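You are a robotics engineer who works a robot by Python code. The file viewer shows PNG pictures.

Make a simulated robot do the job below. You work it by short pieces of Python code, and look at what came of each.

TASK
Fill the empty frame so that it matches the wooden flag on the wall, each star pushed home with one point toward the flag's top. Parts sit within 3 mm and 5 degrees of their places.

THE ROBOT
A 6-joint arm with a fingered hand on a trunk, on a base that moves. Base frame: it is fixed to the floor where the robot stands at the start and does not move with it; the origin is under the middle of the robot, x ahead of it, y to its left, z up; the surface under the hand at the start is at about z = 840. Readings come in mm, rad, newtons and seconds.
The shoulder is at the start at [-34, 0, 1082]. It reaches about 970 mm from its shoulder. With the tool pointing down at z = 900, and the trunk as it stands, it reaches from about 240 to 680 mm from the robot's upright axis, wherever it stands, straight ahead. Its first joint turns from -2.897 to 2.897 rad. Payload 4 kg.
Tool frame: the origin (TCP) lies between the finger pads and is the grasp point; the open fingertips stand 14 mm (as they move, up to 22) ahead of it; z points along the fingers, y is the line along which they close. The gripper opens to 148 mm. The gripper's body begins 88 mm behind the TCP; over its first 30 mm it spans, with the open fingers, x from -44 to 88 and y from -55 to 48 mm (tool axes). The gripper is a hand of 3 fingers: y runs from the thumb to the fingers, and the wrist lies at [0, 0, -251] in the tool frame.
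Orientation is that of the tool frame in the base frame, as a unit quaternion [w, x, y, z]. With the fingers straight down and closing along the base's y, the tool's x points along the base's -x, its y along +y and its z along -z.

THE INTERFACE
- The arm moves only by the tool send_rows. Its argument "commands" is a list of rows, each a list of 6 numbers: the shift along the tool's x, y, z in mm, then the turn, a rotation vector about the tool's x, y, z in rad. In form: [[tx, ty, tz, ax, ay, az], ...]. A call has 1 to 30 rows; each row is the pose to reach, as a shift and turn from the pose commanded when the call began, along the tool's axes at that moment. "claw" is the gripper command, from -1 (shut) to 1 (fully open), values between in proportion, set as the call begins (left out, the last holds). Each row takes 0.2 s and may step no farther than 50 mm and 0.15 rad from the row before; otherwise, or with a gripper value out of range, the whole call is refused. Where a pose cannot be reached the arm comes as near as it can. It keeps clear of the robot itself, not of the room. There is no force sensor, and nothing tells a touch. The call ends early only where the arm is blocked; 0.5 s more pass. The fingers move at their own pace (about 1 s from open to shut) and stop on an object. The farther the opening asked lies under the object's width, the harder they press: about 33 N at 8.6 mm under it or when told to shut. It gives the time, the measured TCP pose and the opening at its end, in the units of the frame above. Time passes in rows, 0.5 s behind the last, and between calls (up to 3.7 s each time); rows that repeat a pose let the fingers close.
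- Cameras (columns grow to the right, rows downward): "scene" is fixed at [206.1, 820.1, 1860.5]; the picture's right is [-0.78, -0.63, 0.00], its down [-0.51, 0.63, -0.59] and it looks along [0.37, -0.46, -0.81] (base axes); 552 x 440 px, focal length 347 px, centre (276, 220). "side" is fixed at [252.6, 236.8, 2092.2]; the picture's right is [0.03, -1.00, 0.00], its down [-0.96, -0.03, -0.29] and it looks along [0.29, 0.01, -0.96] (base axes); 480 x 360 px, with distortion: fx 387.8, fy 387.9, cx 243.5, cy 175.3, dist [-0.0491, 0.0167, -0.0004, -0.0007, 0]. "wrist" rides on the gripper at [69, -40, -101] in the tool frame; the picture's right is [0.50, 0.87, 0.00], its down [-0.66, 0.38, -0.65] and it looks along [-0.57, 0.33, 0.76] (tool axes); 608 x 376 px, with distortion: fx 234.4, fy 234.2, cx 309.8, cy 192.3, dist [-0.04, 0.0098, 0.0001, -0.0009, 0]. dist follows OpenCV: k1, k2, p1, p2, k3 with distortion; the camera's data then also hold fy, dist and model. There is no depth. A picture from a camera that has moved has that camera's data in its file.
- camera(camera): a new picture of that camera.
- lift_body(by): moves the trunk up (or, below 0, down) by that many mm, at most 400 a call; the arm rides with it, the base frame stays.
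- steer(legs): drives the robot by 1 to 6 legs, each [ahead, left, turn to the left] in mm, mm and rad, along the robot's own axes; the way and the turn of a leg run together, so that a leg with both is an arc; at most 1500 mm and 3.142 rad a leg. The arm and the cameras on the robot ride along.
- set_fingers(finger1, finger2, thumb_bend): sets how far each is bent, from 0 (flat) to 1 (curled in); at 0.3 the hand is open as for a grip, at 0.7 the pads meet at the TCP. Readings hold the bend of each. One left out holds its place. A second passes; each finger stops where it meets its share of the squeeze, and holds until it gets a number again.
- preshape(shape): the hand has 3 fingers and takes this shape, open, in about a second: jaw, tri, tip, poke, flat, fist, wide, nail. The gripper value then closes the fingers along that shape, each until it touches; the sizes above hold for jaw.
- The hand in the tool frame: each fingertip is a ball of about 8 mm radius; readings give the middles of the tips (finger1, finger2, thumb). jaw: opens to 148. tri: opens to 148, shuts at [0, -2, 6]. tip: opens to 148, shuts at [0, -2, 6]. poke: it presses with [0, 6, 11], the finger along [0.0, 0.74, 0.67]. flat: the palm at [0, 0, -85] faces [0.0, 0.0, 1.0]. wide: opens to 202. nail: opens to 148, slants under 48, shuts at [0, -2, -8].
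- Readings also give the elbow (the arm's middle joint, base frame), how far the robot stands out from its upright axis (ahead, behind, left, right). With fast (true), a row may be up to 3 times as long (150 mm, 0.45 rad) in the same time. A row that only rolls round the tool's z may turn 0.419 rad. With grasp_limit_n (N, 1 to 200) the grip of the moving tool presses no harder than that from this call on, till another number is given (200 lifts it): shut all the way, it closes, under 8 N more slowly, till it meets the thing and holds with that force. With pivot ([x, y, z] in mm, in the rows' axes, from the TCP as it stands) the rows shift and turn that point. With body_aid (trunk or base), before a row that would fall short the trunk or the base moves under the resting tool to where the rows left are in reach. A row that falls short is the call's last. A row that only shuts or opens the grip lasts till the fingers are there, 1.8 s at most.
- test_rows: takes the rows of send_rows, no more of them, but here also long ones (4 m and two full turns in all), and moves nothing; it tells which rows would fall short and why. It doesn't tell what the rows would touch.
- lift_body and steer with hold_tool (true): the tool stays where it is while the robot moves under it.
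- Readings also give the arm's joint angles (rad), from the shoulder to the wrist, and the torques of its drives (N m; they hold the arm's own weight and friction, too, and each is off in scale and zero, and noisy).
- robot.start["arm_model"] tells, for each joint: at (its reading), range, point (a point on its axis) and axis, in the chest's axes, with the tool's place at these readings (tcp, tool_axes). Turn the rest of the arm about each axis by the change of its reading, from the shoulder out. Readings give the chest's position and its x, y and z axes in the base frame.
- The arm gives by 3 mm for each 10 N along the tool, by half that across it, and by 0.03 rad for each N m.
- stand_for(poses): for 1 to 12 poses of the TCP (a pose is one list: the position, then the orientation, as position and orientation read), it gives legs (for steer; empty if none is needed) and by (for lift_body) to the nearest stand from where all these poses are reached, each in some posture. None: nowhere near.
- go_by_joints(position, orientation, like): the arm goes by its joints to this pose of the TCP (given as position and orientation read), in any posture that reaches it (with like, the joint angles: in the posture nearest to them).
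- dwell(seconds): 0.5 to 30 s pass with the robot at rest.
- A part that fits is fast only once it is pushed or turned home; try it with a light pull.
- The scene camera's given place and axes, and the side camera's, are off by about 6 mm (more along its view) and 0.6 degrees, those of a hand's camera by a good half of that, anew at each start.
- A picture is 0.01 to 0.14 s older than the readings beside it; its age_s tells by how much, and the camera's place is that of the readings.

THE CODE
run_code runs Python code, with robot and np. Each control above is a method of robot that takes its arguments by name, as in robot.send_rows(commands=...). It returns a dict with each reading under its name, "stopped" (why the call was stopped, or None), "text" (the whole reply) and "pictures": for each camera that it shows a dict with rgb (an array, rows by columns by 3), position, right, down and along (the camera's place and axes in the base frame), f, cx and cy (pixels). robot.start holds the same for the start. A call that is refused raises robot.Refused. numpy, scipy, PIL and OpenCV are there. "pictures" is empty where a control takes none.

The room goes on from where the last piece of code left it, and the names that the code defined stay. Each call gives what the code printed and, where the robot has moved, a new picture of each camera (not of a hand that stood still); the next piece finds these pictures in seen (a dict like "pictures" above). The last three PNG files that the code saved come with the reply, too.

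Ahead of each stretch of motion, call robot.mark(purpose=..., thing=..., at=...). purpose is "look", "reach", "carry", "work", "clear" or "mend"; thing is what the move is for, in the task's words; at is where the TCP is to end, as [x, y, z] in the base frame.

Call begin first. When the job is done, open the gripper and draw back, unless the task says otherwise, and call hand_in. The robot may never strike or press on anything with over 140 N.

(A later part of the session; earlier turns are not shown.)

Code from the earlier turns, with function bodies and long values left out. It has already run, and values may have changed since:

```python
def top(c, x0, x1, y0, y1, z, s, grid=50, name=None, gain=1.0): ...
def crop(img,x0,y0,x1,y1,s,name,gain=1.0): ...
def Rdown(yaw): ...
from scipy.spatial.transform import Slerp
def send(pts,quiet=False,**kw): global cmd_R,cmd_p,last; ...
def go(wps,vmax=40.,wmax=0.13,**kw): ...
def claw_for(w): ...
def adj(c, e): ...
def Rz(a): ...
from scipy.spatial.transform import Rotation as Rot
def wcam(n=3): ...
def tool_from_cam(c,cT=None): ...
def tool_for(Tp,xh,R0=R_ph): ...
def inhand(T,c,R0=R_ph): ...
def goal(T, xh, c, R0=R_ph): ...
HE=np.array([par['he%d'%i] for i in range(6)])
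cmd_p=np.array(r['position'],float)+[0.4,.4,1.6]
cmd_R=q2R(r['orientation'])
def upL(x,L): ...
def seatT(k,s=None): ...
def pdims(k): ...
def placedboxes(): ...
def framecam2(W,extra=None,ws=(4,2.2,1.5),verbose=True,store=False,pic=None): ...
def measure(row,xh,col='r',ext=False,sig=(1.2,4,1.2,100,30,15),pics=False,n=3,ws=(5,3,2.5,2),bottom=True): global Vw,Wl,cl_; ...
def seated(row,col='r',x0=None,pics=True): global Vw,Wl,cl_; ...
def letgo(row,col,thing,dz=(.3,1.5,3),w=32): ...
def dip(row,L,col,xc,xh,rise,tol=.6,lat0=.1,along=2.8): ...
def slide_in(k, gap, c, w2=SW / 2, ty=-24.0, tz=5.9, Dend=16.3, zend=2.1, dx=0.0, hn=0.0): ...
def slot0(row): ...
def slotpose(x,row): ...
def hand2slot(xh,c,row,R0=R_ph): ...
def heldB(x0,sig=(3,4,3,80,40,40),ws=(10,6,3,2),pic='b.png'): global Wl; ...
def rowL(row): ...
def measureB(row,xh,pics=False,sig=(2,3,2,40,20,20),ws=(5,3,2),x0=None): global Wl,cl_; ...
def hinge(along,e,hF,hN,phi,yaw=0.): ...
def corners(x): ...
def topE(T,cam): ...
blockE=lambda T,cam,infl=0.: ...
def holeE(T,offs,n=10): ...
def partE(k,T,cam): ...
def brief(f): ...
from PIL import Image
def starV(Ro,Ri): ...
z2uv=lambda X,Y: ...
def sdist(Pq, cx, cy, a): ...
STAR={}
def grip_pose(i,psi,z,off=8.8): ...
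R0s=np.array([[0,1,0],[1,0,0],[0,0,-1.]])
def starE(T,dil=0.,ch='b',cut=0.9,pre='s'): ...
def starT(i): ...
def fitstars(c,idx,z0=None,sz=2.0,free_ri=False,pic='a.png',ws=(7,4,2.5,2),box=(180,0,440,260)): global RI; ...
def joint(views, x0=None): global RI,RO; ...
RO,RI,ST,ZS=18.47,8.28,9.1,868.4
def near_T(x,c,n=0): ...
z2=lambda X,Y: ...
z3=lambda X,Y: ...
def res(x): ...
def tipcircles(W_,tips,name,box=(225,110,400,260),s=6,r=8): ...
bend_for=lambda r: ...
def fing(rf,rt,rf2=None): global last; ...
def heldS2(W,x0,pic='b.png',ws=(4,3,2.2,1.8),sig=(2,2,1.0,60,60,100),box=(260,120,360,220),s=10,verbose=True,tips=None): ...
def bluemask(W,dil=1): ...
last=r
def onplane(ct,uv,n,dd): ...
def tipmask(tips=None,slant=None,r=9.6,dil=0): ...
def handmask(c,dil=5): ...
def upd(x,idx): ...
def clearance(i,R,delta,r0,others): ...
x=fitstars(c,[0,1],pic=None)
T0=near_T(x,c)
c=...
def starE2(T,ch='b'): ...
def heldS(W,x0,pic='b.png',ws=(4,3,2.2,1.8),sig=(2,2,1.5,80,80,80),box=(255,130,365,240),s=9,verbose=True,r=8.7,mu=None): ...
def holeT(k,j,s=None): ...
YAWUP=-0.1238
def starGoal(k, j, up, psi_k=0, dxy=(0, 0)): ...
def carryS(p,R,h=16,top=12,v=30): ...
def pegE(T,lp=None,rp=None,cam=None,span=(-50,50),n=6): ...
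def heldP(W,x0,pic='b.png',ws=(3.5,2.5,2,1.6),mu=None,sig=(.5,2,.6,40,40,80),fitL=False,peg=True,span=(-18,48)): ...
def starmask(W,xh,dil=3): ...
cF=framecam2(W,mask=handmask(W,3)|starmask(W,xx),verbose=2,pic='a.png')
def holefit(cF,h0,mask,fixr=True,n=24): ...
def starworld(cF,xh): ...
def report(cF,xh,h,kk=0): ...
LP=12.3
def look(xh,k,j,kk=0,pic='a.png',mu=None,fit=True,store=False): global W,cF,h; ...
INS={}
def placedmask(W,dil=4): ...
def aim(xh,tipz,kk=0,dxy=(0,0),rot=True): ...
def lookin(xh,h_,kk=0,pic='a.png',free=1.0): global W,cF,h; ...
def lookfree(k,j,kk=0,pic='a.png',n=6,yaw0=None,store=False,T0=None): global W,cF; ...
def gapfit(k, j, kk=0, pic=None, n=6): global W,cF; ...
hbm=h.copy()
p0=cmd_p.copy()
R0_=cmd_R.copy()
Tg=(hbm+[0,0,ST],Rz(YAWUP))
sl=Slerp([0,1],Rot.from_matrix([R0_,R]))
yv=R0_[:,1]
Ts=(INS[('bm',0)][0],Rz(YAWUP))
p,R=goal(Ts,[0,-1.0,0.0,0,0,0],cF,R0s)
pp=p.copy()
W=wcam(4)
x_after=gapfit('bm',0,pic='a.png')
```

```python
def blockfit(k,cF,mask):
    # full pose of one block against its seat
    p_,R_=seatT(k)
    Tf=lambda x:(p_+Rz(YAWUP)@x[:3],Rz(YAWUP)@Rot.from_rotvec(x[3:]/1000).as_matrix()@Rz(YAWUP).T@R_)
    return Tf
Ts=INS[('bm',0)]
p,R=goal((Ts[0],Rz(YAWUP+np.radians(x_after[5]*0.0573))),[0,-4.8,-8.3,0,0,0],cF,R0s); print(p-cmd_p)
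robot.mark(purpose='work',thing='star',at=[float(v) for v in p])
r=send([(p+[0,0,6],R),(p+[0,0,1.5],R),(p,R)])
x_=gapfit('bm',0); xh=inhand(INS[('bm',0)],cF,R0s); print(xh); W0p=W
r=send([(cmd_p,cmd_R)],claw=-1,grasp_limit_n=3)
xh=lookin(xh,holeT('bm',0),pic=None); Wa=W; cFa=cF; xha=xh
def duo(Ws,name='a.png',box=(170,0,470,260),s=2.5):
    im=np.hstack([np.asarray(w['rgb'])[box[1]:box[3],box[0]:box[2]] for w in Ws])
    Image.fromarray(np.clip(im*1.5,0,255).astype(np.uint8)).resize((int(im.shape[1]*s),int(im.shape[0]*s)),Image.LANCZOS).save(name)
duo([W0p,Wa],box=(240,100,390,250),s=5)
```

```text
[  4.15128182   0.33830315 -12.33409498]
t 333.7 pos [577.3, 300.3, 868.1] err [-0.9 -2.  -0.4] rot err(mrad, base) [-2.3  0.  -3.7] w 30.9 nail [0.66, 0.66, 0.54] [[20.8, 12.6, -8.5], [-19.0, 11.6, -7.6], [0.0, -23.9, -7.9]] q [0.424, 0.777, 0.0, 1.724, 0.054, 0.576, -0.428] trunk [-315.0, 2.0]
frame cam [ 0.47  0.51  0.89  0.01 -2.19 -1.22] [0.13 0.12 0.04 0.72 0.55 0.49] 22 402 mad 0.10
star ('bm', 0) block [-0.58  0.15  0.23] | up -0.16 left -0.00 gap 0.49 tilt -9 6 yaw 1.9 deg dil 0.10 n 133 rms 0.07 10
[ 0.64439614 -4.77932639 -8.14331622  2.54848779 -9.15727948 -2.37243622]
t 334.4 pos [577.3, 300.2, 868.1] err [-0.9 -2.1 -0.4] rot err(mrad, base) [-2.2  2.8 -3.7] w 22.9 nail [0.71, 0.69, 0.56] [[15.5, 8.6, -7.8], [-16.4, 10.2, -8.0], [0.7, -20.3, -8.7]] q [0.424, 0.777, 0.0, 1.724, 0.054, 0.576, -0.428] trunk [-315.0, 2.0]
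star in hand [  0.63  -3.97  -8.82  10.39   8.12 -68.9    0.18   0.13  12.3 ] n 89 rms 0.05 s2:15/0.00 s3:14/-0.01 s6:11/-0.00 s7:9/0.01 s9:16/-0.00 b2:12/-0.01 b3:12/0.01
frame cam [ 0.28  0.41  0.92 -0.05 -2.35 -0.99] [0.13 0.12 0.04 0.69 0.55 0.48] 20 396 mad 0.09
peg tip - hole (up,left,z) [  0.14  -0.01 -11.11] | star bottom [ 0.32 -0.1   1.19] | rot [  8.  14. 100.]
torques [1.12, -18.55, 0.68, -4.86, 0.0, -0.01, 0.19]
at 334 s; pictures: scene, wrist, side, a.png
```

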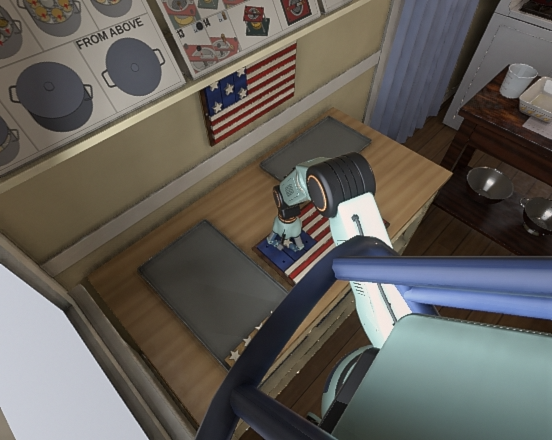

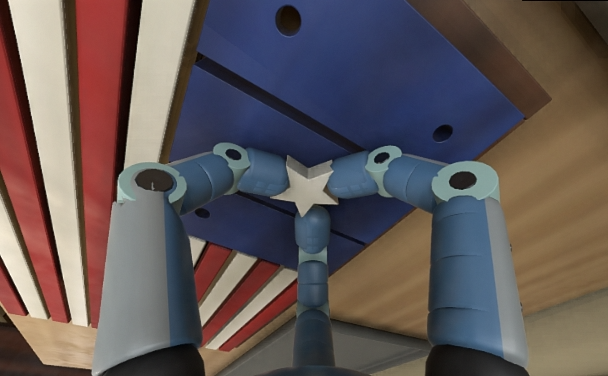

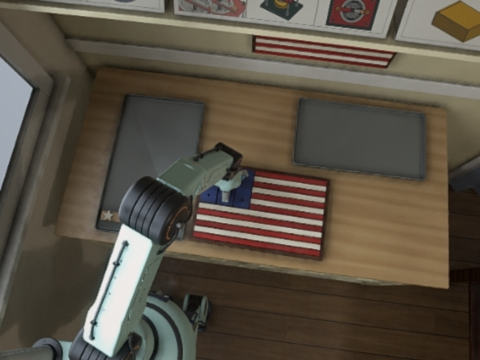

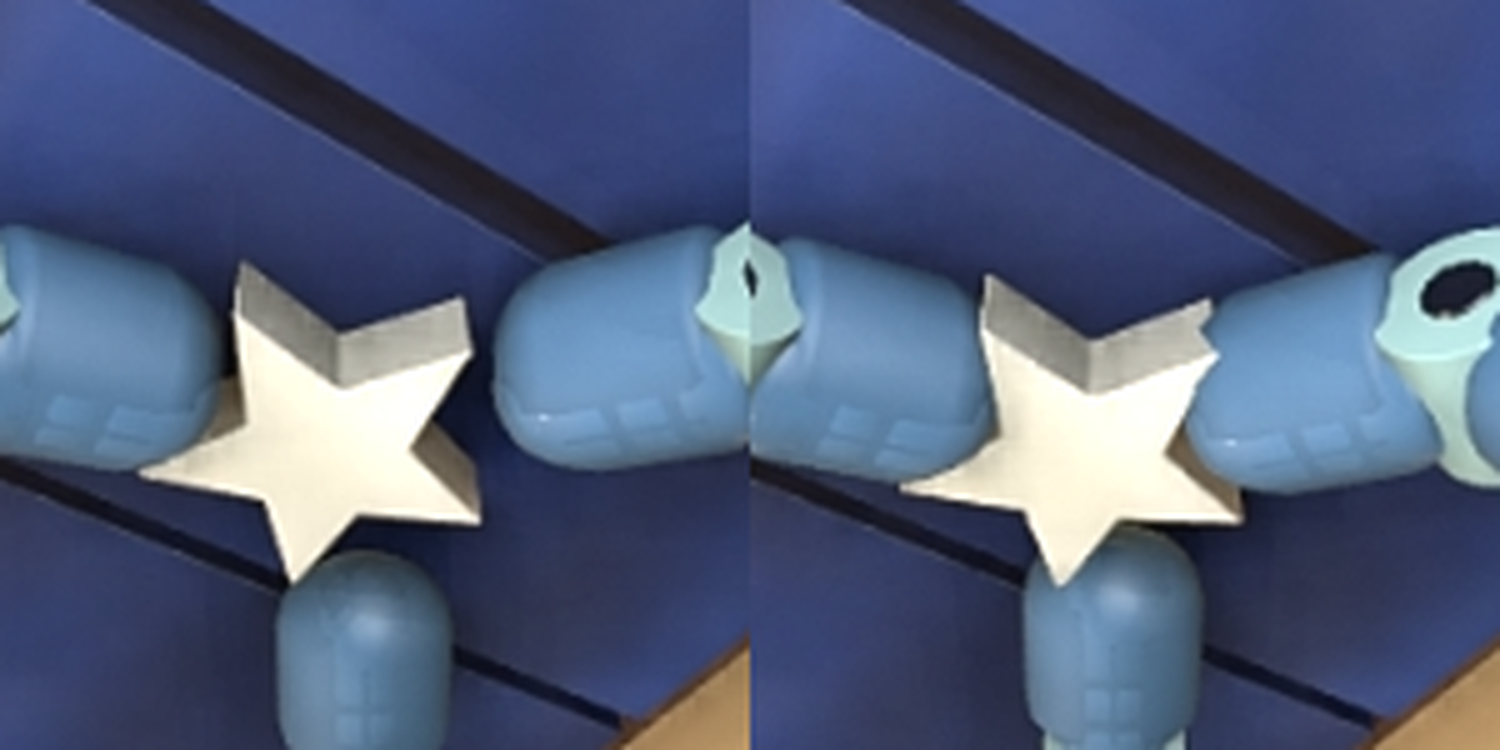

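```python
pg=cmd_p.copy()
r=send([(pg+[0,0,1.5],cmd_R),(pg+[0,0,2.8],cmd_R)])
xh=lookin(xh,holeT('bm',0),free=2,pic=None); Wb=W; cFb=cF
top(cFa,500,650,230,390,866.5,5,20,'a.png',1.8); top(cFb,500,650,230,390,866.5,5,20,'b.png',1.8)
```

```text
t 335.2 pos [576.8, 301.3, 870.0] err [-1.4 -1.  -1.3] rot err(mrad, base) [-2.3  0.  -3.7] w 21.1 nail [0.71, 0.71, 0.56] [[13.0, 7.5, -9.2], [-13.4, 8.8, -8.7], [0.7, -20.3, -8.7]] q [0.424, 0.771, 0.0, 1.728, 0.054, 0.578, -0.426] trunk [-315.0, 2.0]
star in hand [  0.66  -4.41 -10.16  -4.58  14.77 -45.02   0.07   0.07  12.3 ] n 78 rms 0.06 s2:11/-0.01 s3:14/0.01 s6:13/-0.01 s7:8/-0.01 s9:8/0.02 b2:12/0.02 b3:12/-0.01
frame cam [ 1.2  -0.08  0.19  1.13 -0.9  -0.25] [0.14 0.12 0.05 0.69 0.55 0.49] 19 398 mad 0.10
peg tip - hole (up,left,z) [-0.38  0.56 -7.9 ] | star bottom [-0.39  0.37  4.39] | rot [15. -2. 76.]
torques [1.21, -19.27, 0.54, -4.98, 0.04, -0.1, 0.19]
at 335 s; pictures: scene, wrist, side, a.png, b.png
```

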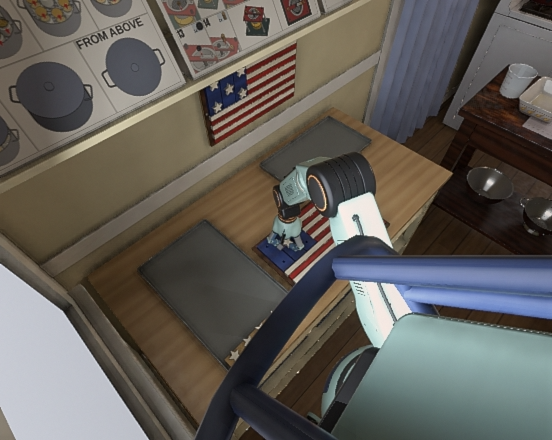

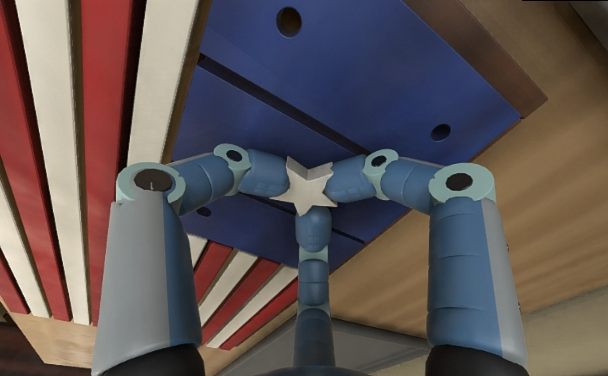

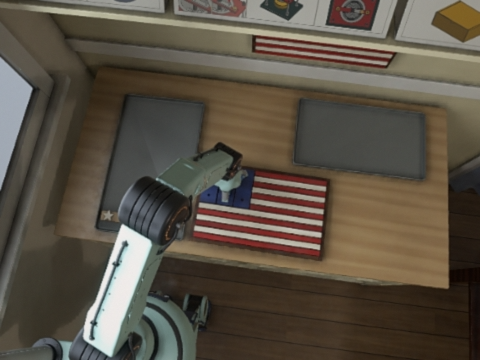

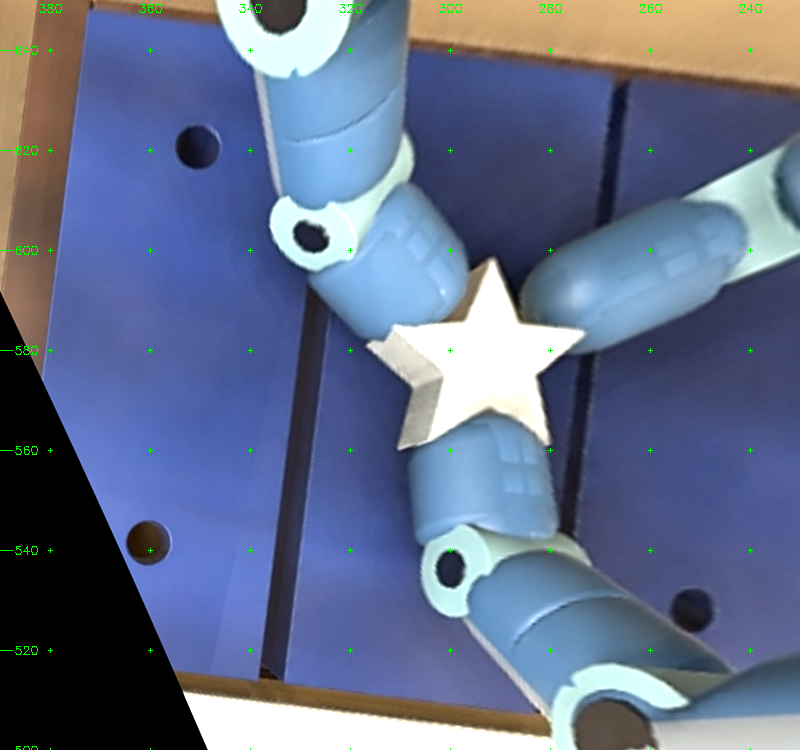

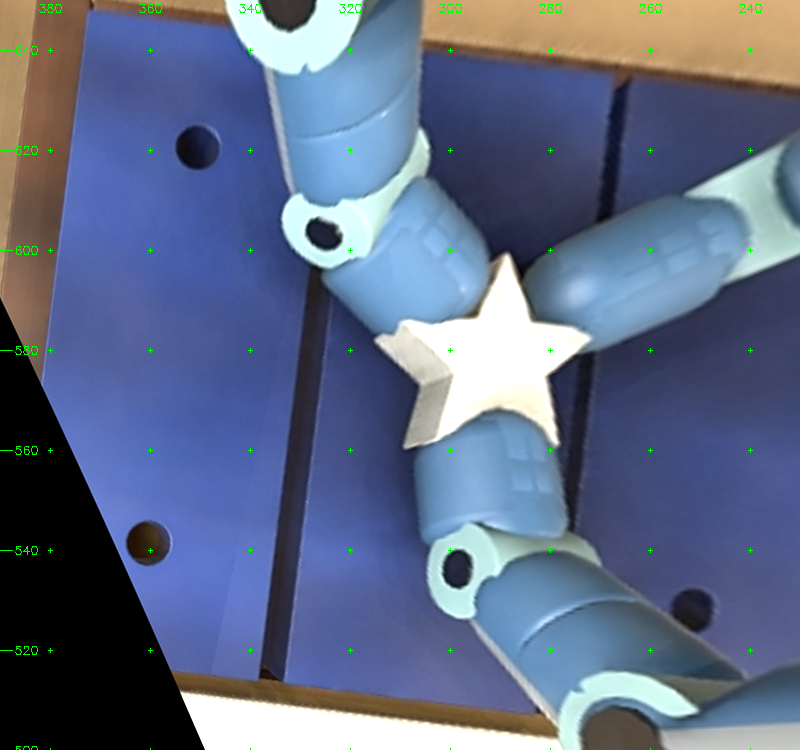

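```python
hbm=holeT('bm',0); h=hbm
p,R=aim(xh,-LP+1.0); print(p-cmd_p)
# keep the present lean of the hand, only turn about the upright
dyaw=-0.076; ps=starworld(cF,xh)[0]; pt=tool_from_cam(cF)[0]
R=Rz(dyaw)@cmd_R; p=cmd_p+(Rz(dyaw)-np.eye(3))@(pt-ps)+Rz(YAWUP)@[0.4,-0.4,-3.3]
robot.mark(purpose='mend',thing='star',at=[float(v) for v in p])
r=send([(p+[0,0,2.2],R),(p,R)])
xh=lookin(xh,hbm,free=2)
```

```text
[ 0.235623   -0.75616421 -3.39006275]
t 335.9 pos [575.6, 300.2, 867.2] err [-2.8 -1.3 -0.8] rot err(mrad, base) [-0.5  4.2  0.1] w 21.3 nail [0.71, 0.71, 0.56] [[13.0, 7.5, -9.2], [-13.4, 8.8, -8.7], [0.7, -20.3, -8.7]] q [0.424, 0.777, 0.0, 1.724, 0.054, 0.576, -0.358] trunk [-315.0, 2.0]
star in hand [  0.69  -4.71 -10.07 -10.58  11.99 -60.03   0.05   0.1   12.3 ] n 78 rms 0.07 s2:13/-0.02 s3:12/0.01 s6:12/-0.02 s7:9/-0.00 s9:8/0.03 b2:12/0.02 b3:12/-0.02
frame cam [ 1.24  0.22  0.66  0.87 -1.45 -1.68] [0.13 0.1  0.04 0.57 0.54 0.49] 27 436 mad 0.09
peg tip - hole (up,left,z) [  0.11   0.33 -10.37] | star bottom [0.02 0.18 1.93] | rot [12. -8. 22.]
torques [0.54, -19.33, 0.62, -4.14, 0.05, -0.08, 0.23]
at 336 s; pictures: scene, wrist, side, a.png
```

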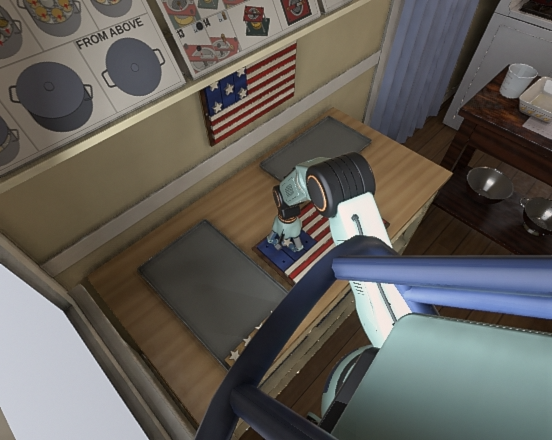

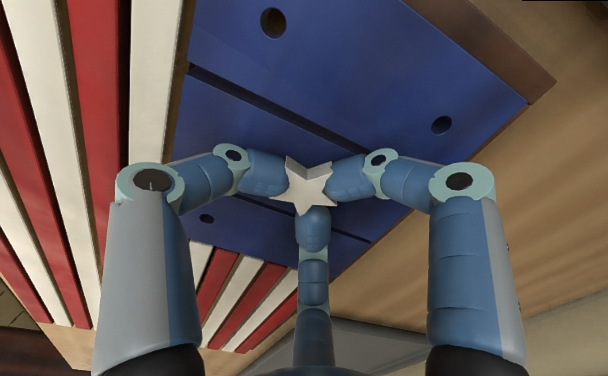

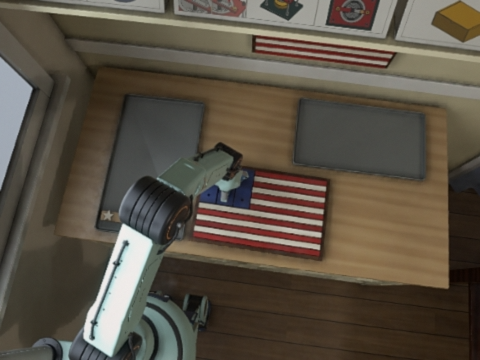

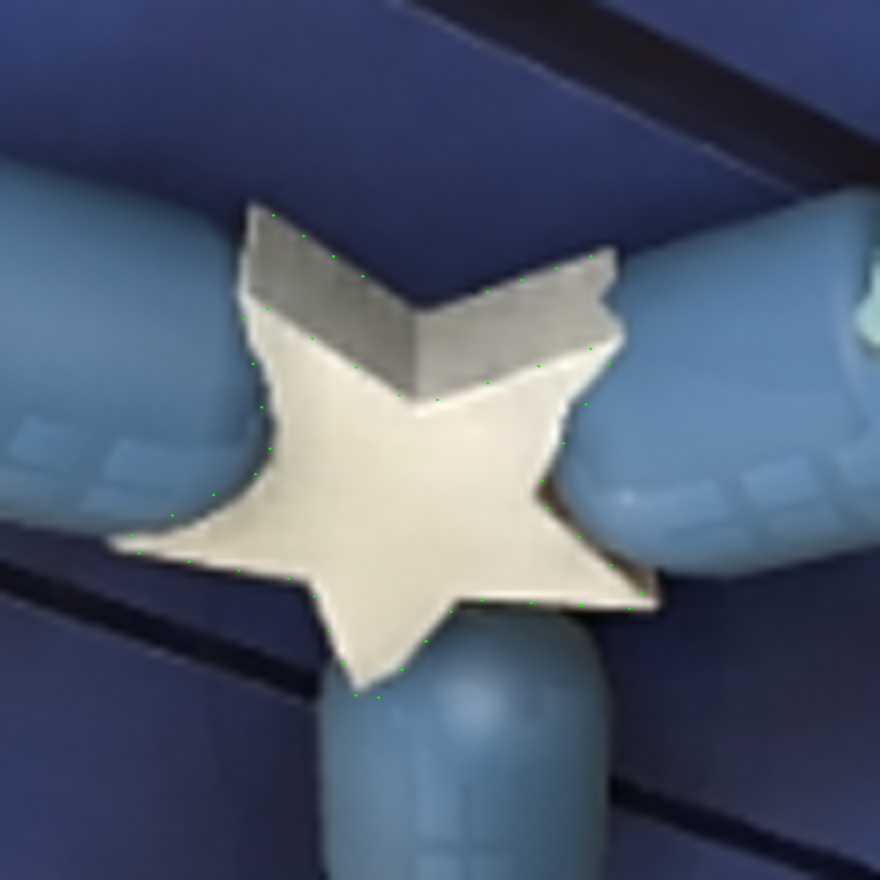

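```python
def turn_about(dyaw,xh,dv=(0,0,0)):
    ps=starworld(cF,xh)[0]; pt=tool_from_cam(cF)[0]
    return cmd_p+(Rz(dyaw)-np.eye(3))@(pt-ps)+Rz(YAWUP)@np.array(dv,float),Rz(dyaw)@cmd_R
def release_over(h_,kk=0):
    p0=cmd_p.copy(); R0_=cmd_R.copy(); yv=R0_[:,1]
    Rt=tool_from_cam(cF)[1]; ay=np.arctan2(Rt[1,1],Rt[0,1])
    p,R=goal((h_+[0,0,ST],Rz(ay)),[0,-1.0,5.0,0,0,0],cF,R0s)
    sl=Slerp([0,1],Rot.from_matrix([R0_,R]))
    return send([(p0+[0,0,.2],R0_),(p0+[0,0,1.0]-yv*.3,R0_),(p0+[0,0,7]-yv*1.0,sl(.4).as_matrix()),(p,R)],claw=claw_for(32))
p,R=turn_about(-0.018,xh,(0,0,-0.8)); r=send([(p,R)])
xh=lookin(xh,hbm,free=2,pic=None)
r=release_over(hbm)
x_before=gapfit('bm',0,pic='a.png'); print(inhand(INS[('bm',0)],cF,R0s))
```

```text
t 336.4 pos [575.5, 300.2, 867.0] err [-2.9 -1.2 -0.2] rot err(mrad, base) [-2.   3.   0.9] w 21.6 nail [0.71, 0.71, 0.56] [[13.0, 7.5, -9.2], [-13.4, 8.8, -8.7], [0.7, -20.3, -8.7]] q [0.424, 0.778, 0.0, 1.724, 0.052, 0.576, -0.339] trunk [-315.0, 2.0]
star in hand [  0.74  -4.64 -10.15  -5.99  11.66 -61.08   0.09   0.09  12.3 ] n 78 rms 0.06 s2:12/-0.02 s3:12/0.02 s6:13/-0.02 s7:8/-0.00 s9:9/0.03 b2:12/0.02 b3:12/-0.02
frame cam [ 1.07 -0.09  0.66  0.79  0.53 -1.44] [0.13 0.1  0.04 0.57 0.55 0.5 ] 30 441 mad 0.10
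peg tip - hole (up,left,z) [  0.01   0.39 -10.47] | star bottom [-0.02  0.25  1.83] | rot [11. -3.  7.]
torques [0.79, -17.85, 0.64, -4.47, 0.11, 0.05, 0.23]
t 338.3 pos [576.3, 300.4, 880.5] err [ 1.3 -2.3 -0.1] rot err(mrad, base) [-0.5  4.7  0.9] w 30.8 nail [0.67, 0.66, 0.55] [[19.7, 12.1, -7.6], [-20.3, 12.2, -8.2], [0.7, -24.1, -7.1]] q [0.424, 0.747, 0.0, 1.738, 0.052, 0.59, -0.34] trunk [-315.0, 2.0]
frame cam [ 0.32  0.81 -0.38  0.16 -1.57 -1.66] [0.15 0.11 0.04 0.59 0.6  0.53] 36 465 mad 0.10
star ('bm', 0) block [-0.58  0.2   0.68] | up -0.01 left -0.00 gap 1.28 tilt -10 2 yaw -0.5 deg dil 0.04 n 125 rms 0.08 10
[ -0.22424157  -2.2835452    3.06520252   0.12660238  -9.56388745 -45.43463317]
at 338 s; pictures: scene, wrist, side, a.png
```

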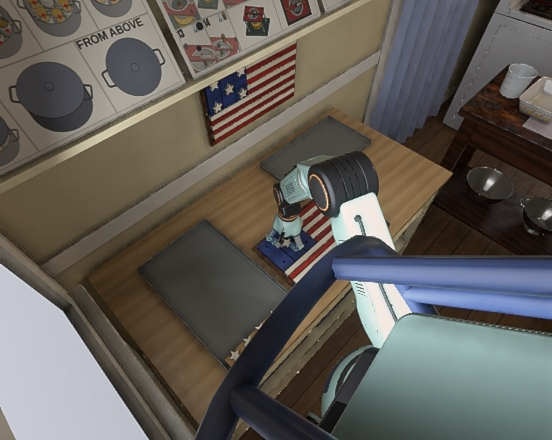

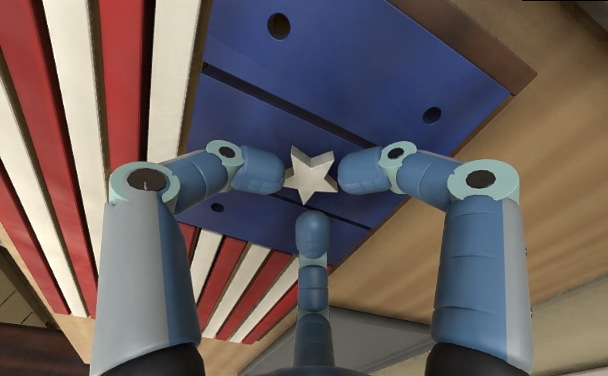

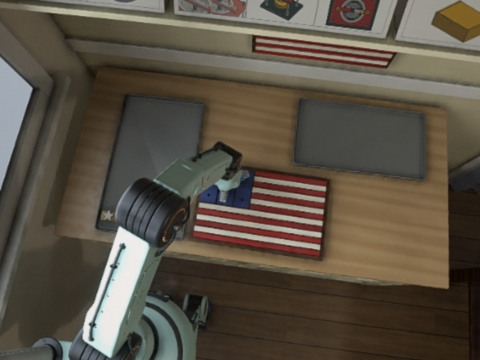

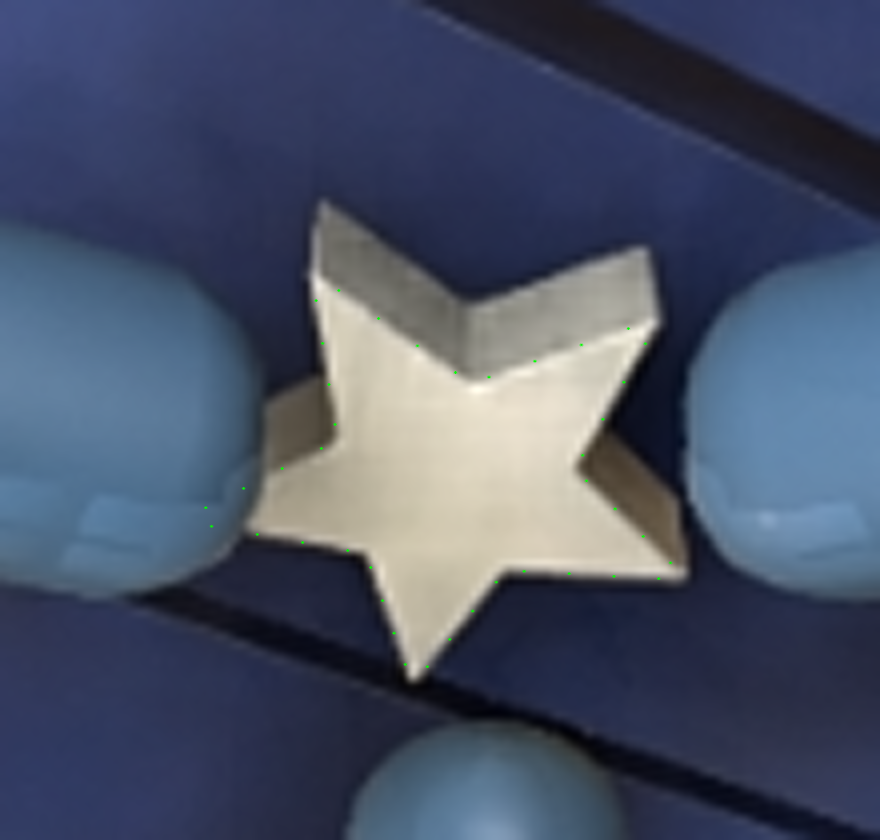

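```python
def presshome(key,depth=20,kk=0):
    Rt=tool_from_cam(cF)[1]; ay=np.arctan2(Rt[1,1],Rt[0,1])
    p,R=goal((holeT(*key)+[0,0,ST+.5],Rz(ay)),[0,-1.0,0.0,0,0,0],cF,R0s)
    robot.mark(purpose='work',thing='star',at=[float(v) for v in p])
    zs=[3.5,3,-1]+list(-np.linspace(1,depth,int(np.ceil((depth-1)/6))+1)[1:])
    r=send([(p+[0,0,z],R) for z in zs],claw=-1,grasp_limit_n=12); print(last['joint torques'])
    return p,R
pp,R=presshome(('bm',0),27)
Wp=wcam(3); crop(Wp['rgb'],255,120,365,230,8,'b.png',1.4)
r=send([(pp-[0,0,15],R),(pp-[0,0,4],R),(pp+[0,0,3],R)])
r=send([(pp+[0,0,3.5],R)],claw=claw_for(32))
x_after=gapfit('bm',0,pic='a.png')
```

```text
t 340.4 pos [571.9, 300.6, 871.6] err [-1.8 -2.1 21.9] rot err(mrad, base) [ -6.8 -11.6   0.9] w 11.9 nail [0.75, 0.76, 0.91] [[8.8, 4.8, -14.0], [-6.9, 4.3, -14.7], [0.0, -5.9, -14.9]] q [0.428, 0.764, 0.0, 1.747, 0.061, 0.55, -0.351] trunk [-315.0, 2.0]
[-0.19, 9.05, 0.6, 6.86, 0.17, -0.68, 0.13]
t 341.6 pos [573.5, 302.0, 877.9] err [-0.2 -0.7 -1.8] rot err(mrad, base) [-0.2 -0.8  0.9] w 0.1 nail [0.74, 0.74, 0.65] [[8.2, 4.0, -6.9], [-5.7, 4.2, -7.2], [1.1, -6.7, -7.5]] q [0.426, 0.744, 0.0, 1.754, 0.059, 0.572, -0.347] trunk [-315.0, 2.0]
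t 342.8 pos [572.1, 300.5, 879.0] err [-1.6 -2.2 -1.2] rot err(mrad, base) [-0.2 -0.8  0.9] w 30.0 nail [0.66, 0.66, 0.55] [[20.5, 11.8, -8.4], [-20.5, 12.1, -8.0], [0.0, -23.3, -7.8]] q [0.428, 0.744, 0.0, 1.752, 0.059, 0.574, -0.349] trunk [-315.0, 2.0]
frame cam [ 0.85  0.43  0.15  0.32 -2.02 -0.33] [0.15 0.11 0.04 0.59 0.6  0.52] 32 455 mad 0.10
star ('bm', 0) block [-0.56  0.19  0.95] | up -0.22 left -0.00 gap 1.02 tilt -7 6 yaw -0.4 deg dil 0.08 n 128 rms 0.10 10
at 343 s; pictures: scene, wrist, side, b.png, a.png
```

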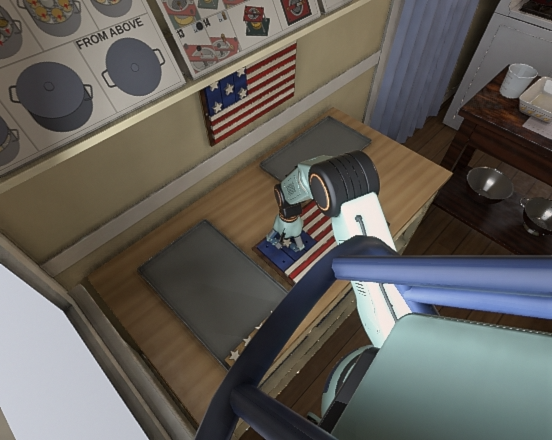

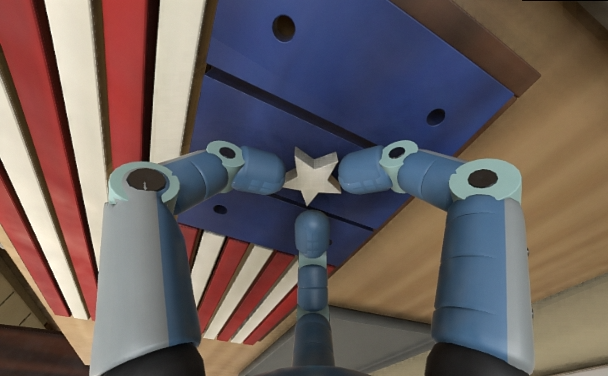

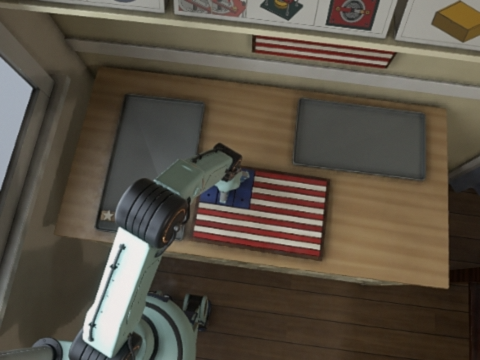

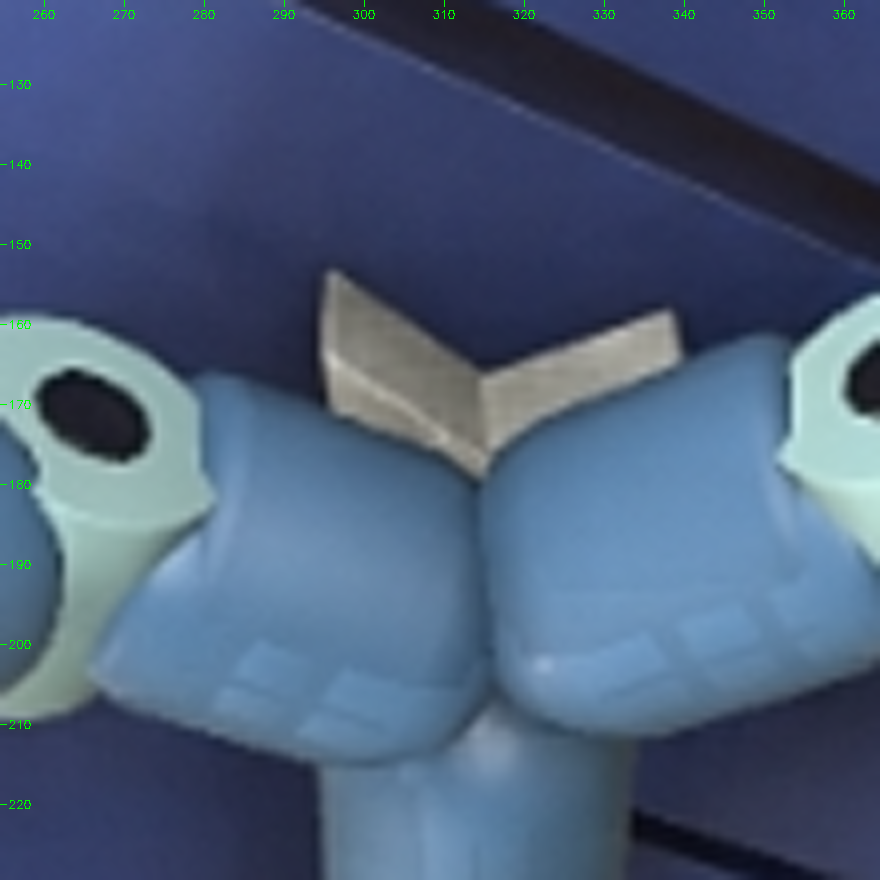

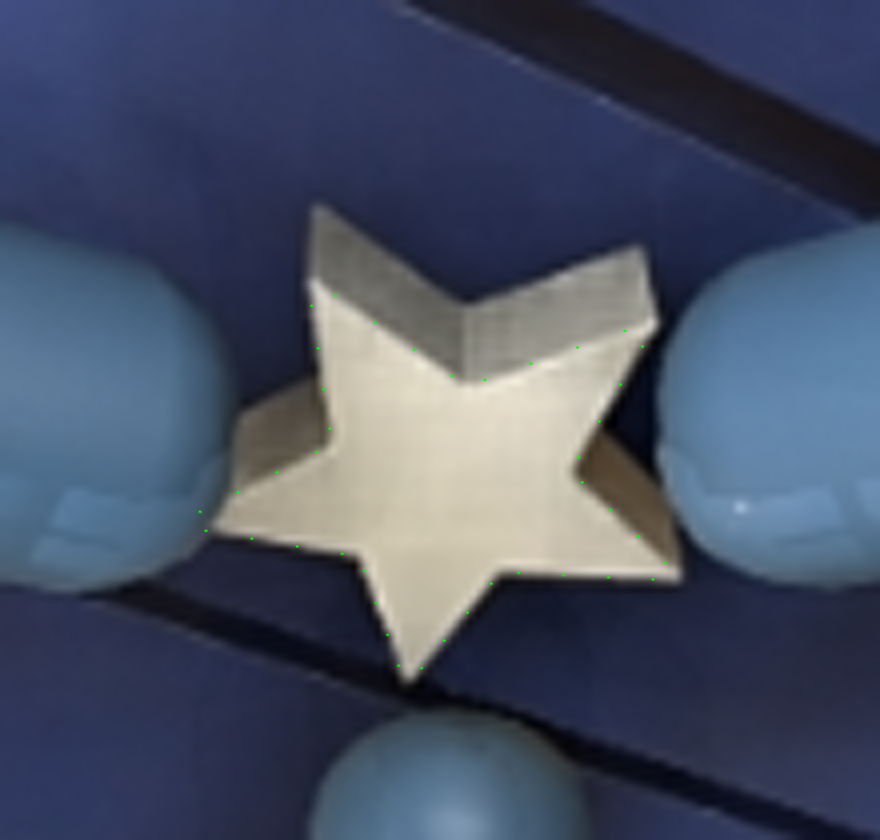

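```python
def clear_flag(key,kk,others,r0=24.5,delta=4.8):
    R=Rdown(YAWUP-np.pi/2+kk*2*np.pi/5); O=holeT(*key)+R[:,1]*delta; o=[]
    for a in np.radians([30,150,270]):
        e=R@np.array([np.cos(a),np.sin(a),0]); Pq=np.array([(O+e*s)[:2] for s in np.arange(r0-12,r0+22,2)])
        o.append(min(sdist(Pq,*holeT(*q)[:2],YAWUP).min()-10.5 for q in others))
    return np.round(o,1)
ALL=[('bm',0),('br',0),('bl',0),('br',1),('bl',1)]
for n in range(1,5): print(ALL[n],[(kk,clear_flag(ALL[n],kk,ALL[:n]).tolist()) for kk in (-1,0,1)])
STAR[0]=None
STAR[1]=np.array([448.8,525.5,47.0])
for i in range(1,5):
    print(i,STAR[i].round(1),[(round(STAR[i][2]-90+72*k),clearance(i,Rdown(np.radians(STAR[i][2]-90+72*k)),4.8,24.5,range(i+1,5)).min()) for k in (-2,-1,0,1)])
def to_star(i,psi,others):
    global W,c,x,T0
    R=Rdown(np.radians(psi)); p=np.r_[STAR[i][:2],ZS+6.5]+R[:,1]*4.8
    robot.mark(purpose='reach',thing='star',at=[float(v) for v in p-[0,0,15.5]])
    p0=cmd_p.copy(); u=p-p0; u[2]=0; u/=np.linalg.norm(u); p=p+[1.2,0.6,1.2]
    sl=Slerp([0,1],Rot.from_matrix([cmd_R,R])); Rt=lambda t:sl(t).as_matrix()
    r=go([(p0+u*4+[0,0,7],Rt(0),10),(p0+u*26+[0,0,15],Rt(.08),26),(p-u*34+[0,0,17],Rt(.92),42),(p-u*7+[0,0,7],R,30),(p,R,11)],claw=claw_for(33))
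    W=wcam(4); c=adj(W,HE); x=fitstars(c,[i]+others); T0=near_T(x,c); upd(x,[i]+others); print(inhand(T0,c,R0s))
to_star(1,47-162,[2])
```

```text
('br', 0) [(-1, [54.4, 46.8, 8.2]), (0, [39.3, 55.0, 26.0]), (1, [-4.6, 45.7, 43.7])]
('bl', 0) [(-1, [46.3, -4.7, 44.7]), (0, [55.9, 39.8, 27.4]), (1, [47.9, 55.2, 9.3])]
('br', 1) [(-1, [9.6, 55.0, 26.6]), (0, [-5.2, 36.2, 43.8]), (1, [32.9, 9.5, 47.1])]
('bl', 1) [(-1, [9.5, 33.9, 48.3]), (0, [36.2, -4.0, 45.0]), (1, [56.2, 9.6, 27.2])]
1 [448.8 525.5  47. ] [(-187, np.float64(-17.3)), (-115, np.float64(13.9)), (-43, np.float64(-10.7)), (29, np.float64(-10.3))]
2 [453.5 575.8  25.6] [(-208, np.float64(-6.7)), (-136, np.float64(13.4)), (-64, np.float64(-17.6)), (8, np.float64(5.6))]
3 [460.4 629.8  12.2] [(-222, np.float64(4.1)), (-150, np.float64(0.5)), (-78, np.float64(-11.3)), (-6, np.float64(10.8))]
4 [465.3 679.8  66.7] [(-167, np.int64(99)), (-95, np.int64(99)), (-23, np.int64(99)), (49, np.int64(99))]
t 345.1 pos [454.6, 521.4, 875.9] err [ 0.2 -2.7 -0.2] rot err(mrad, base) [-2.3 -3.8 -0.1] w 32.1 nail [0.66, 0.66, 0.54] [[20.5, 11.8, -8.4], [-21.0, 12.1, -7.8], [0.1, -24.3, -7.3]] q [0.002, 0.517, 0.0, 2.356, -0.01, 0.197, 0.394] trunk [-315.0, 2.0]
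z 868.72 dil 0.04 ri 8.28 [447.84 526.33  46.68 452.22 577.48  25.44] sd [1.44 0.1  0.   0.03 1.03 0.12] n 260 rms 0.10 edges 18
[ 0.277823   -8.71002705  7.39038634  0.99373695  1.18773821  2.604941  ]
at 345 s; pictures: scene, wrist, side, a.png
```

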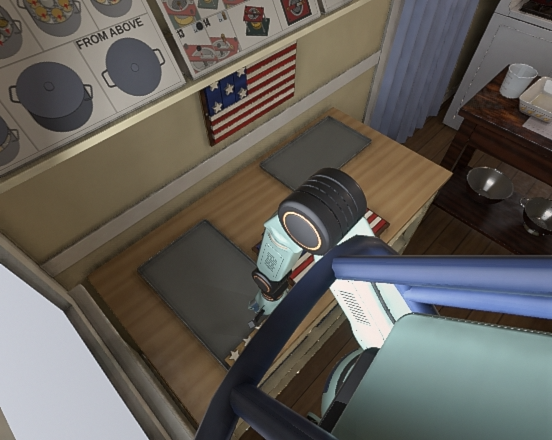

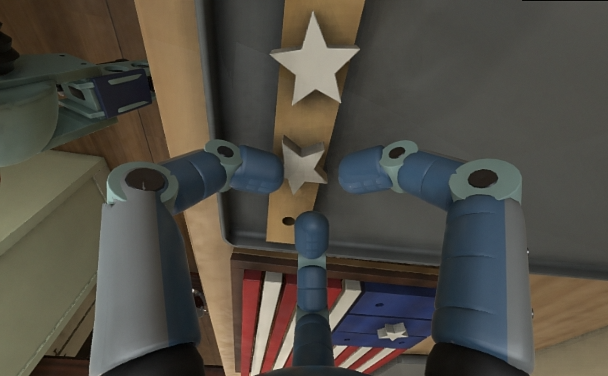

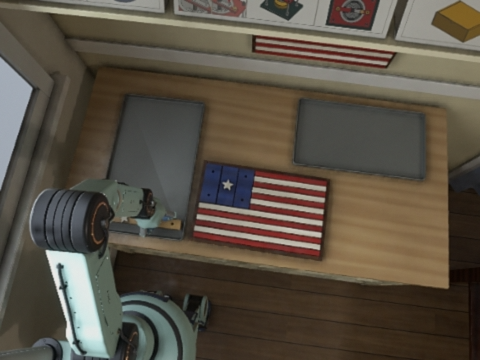

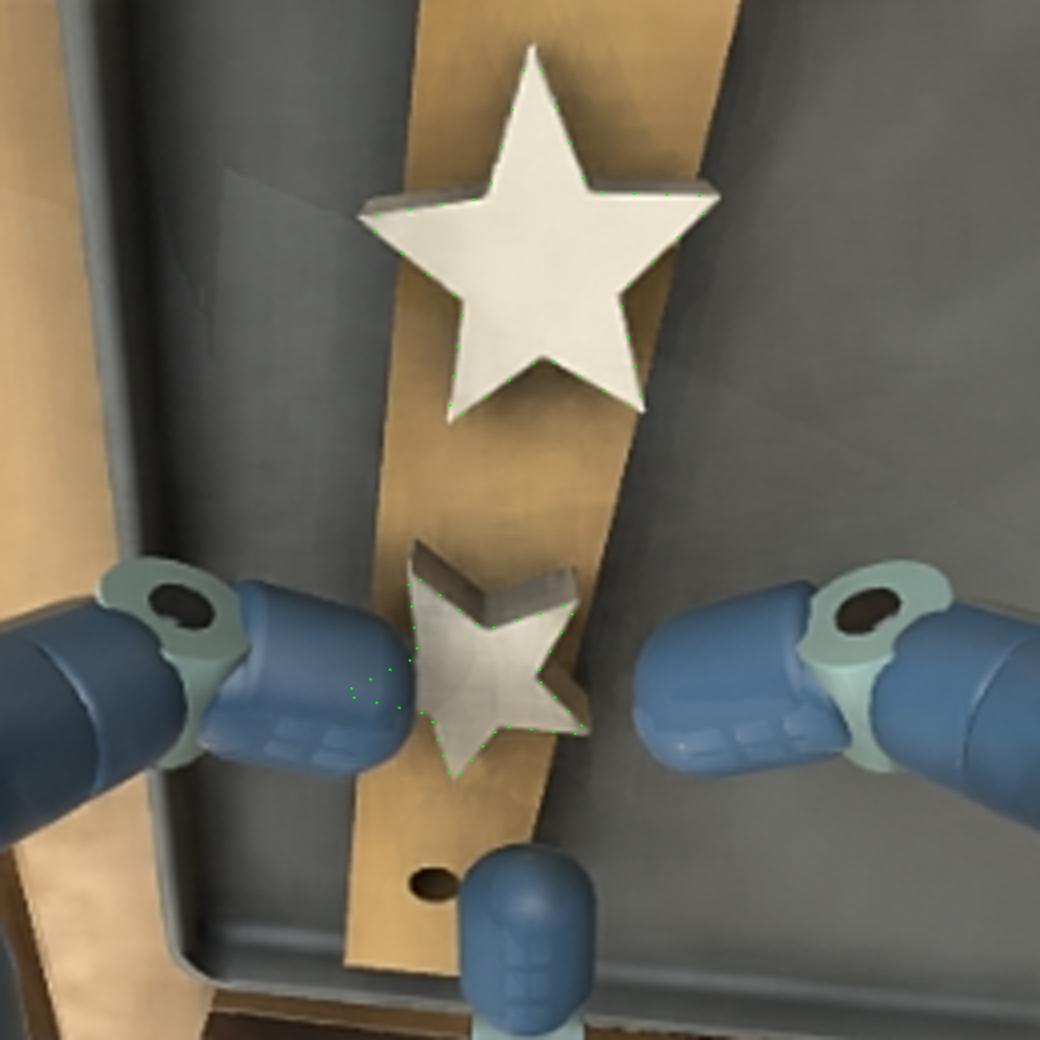

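```python
def down_star(i,others,zt=-8.5,first=True):
    global W,c,x,T0,xh
    p,R=goal(T0,[0,-4.8,zt,0,0,0],c,R0s); print(p-cmd_p)
    if first: r=send([(p+[0,0,11],R),(p+[0,0,3.5],R),(p,R)],grasp_limit_n=5)
    else: r=send([(p,cmd_R)])
    W=wcam(4); c=adj(W,HE); x=fitstars(c,[i]+others,pic=None); T0=near_T(x,c); xh=inhand(T0,c,R0s); print(xh.round(2))
    return abs(xh[0])<1.1 and -6.2<xh[1]<-3.9 and -9.3<xh[2]<-7.9
def pinch():
    global W,xh
    r=send([(cmd_p,cmd_R)],claw=-1,grasp_limit_n=5)
    W=wcam(4); xh=heldS(W,xh,r=9.8,sig=(1.5,2,.8,60,60,100))
ok=down_star(1,[2])
if not ok: ok=down_star(1,[2],first=False)
if ok: pinch()
```

```text
[ -3.42310531   1.89189636 -15.89934981]
t 345.9 pos [449.5, 525.0, 859.5] err [-1.4 -1.  -0.7] rot err(mrad, base) [-3.2 -1.5  2.5] w 32.1 nail [0.66, 0.66, 0.54] [[20.5, 11.8, -8.4], [-21.0, 12.1, -7.8], [0.1, -24.3, -7.3]] q [-0.003, 0.562, 0.0, 2.363, -0.014, 0.145, 0.403] trunk [-315.0, 2.0]
z 867.99 dil -0.04 ri 8.28 [447.85 525.77  47.1  452.03 576.47  25.56] sd [1.31 0.11 0.   0.07 1.15 0.11] n 297 rms 0.12 edges 20
[ 0.9  -3.72 -9.74  0.38  2.01 -1.72]
[1.36465978 0.3841307  1.23295123]
t 346.4 pos [451.3, 525.8, 859.7] err [-1.  -0.5 -1.7] rot err(mrad, base) [-3.2 -1.5  2.5] w 32.1 nail [0.66, 0.66, 0.54] [[20.5, 11.8, -8.4], [-21.0, 12.1, -7.8], [0.1, -24.3, -7.3]] q [-0.007, 0.56, 0.0, 2.36, -0.014, 0.15, 0.408] trunk [-315.0, 2.0]
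z 868.08 dil -0.02 ri 8.28 [448.86 526.62  47.   453.07 577.33  25.54] sd [1.32 0.11 0.   0.05 1.16 0.11] n 287 rms 0.12 edges 20
[-0.99 -4.87 -8.58 -0.17  0.1  -1.12]
t 347.5 pos [451.2, 525.7, 859.7] err [-1.1 -0.6 -1.7] rot err(mrad, base) [-3.2 -1.5  2.5] w 21.9 nail [0.7, 0.72, 0.56] [[15.8, 8.7, -9.2], [-12.4, 8.7, -8.4], [0.1, -21.5, -9.1]] q [-0.007, 0.56, 0.0, 2.36, -0.014, 0.15, 0.407] trunk [-315.0, 2.0]
star in hand [ -1.34  -4.97  -8.42 -32.62 -19.01  53.43] n 89 rms 0.23 s0:13/0.08 s1:10/0.02 s2:16/0.04 s3:16/-0.01 s4:1/0.07 s6:8/-0.04 s7:12/0.05 s8:1/-1.25 b2:12/-0.25
at 348 s; pictures: scene, wrist, side, b.png
```

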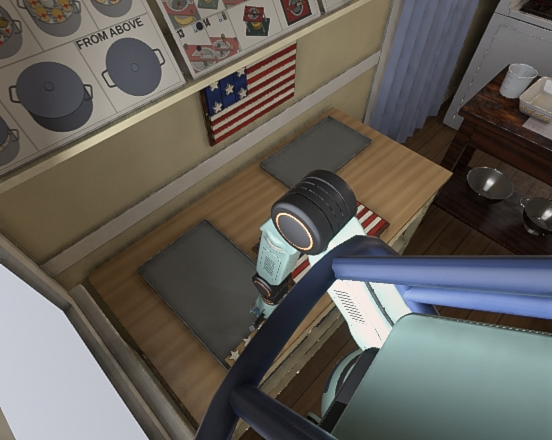

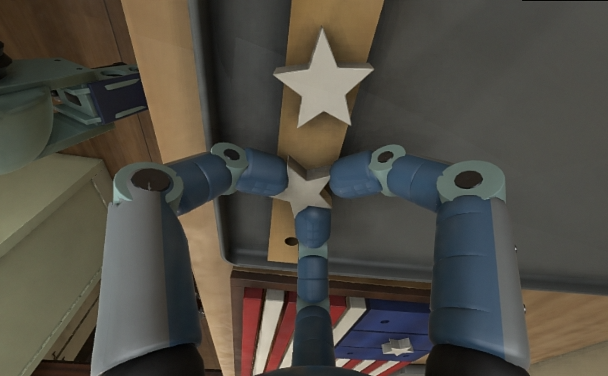

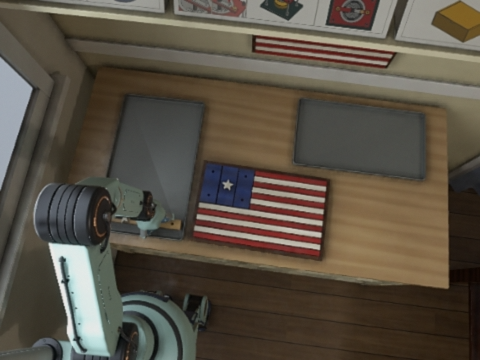

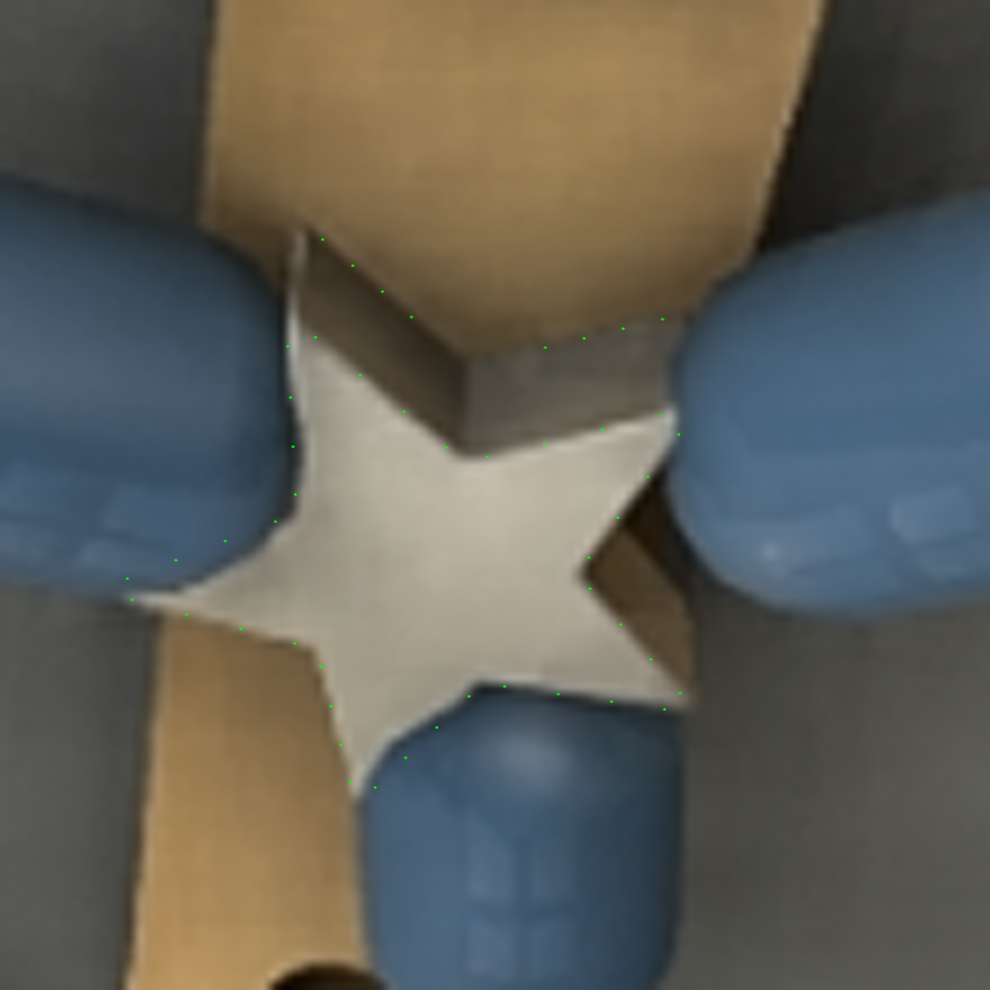

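```python
def lift_star(key,kk=0):
    global W,xh
    pto=tool_for(starGoal(*key,0,kk),xh,R0s)[0]
    robot.mark(purpose='carry',thing='star',at=[float(v) for v in pto])
    p0=cmd_p.copy()
    r=send([(p0+[0,0,z],cmd_R) for z in (3,8,15,23)])
    W=wcam(5); xh=heldS(W,xh,r=9.8,sig=(.8,2,1.2,80,80,100))
lift_star(('br',0))
```

```text
t 348.7 pos [451.8, 524.8, 883.1] err [-0.5 -1.5 -1.3] rot err(mrad, base) [-3.8 -4.2  2.5] w 19.2 nail [0.72, 0.72, 0.56] [[13.6, 8.0, -9.3], [-11.5, 7.5, -9.4], [1.0, -20.7, -7.8]] q [-0.007, 0.489, 0.0, 2.368, -0.009, 0.209, 0.401] trunk [-315.0, 2.0]
star in hand [ -0.19  -5.27  -8.91 -40.23 -18.24  11.92] n 90 rms 0.23 s0:14/-0.06 s1:3/0.01 s2:15/0.02 s3:14/-0.01 s6:10/0.04 s7:12/-0.05 s9:3/-0.04 b2:12/0.00 b3:7/0.43
at 349 s; pictures: scene, wrist, side, b.png
```

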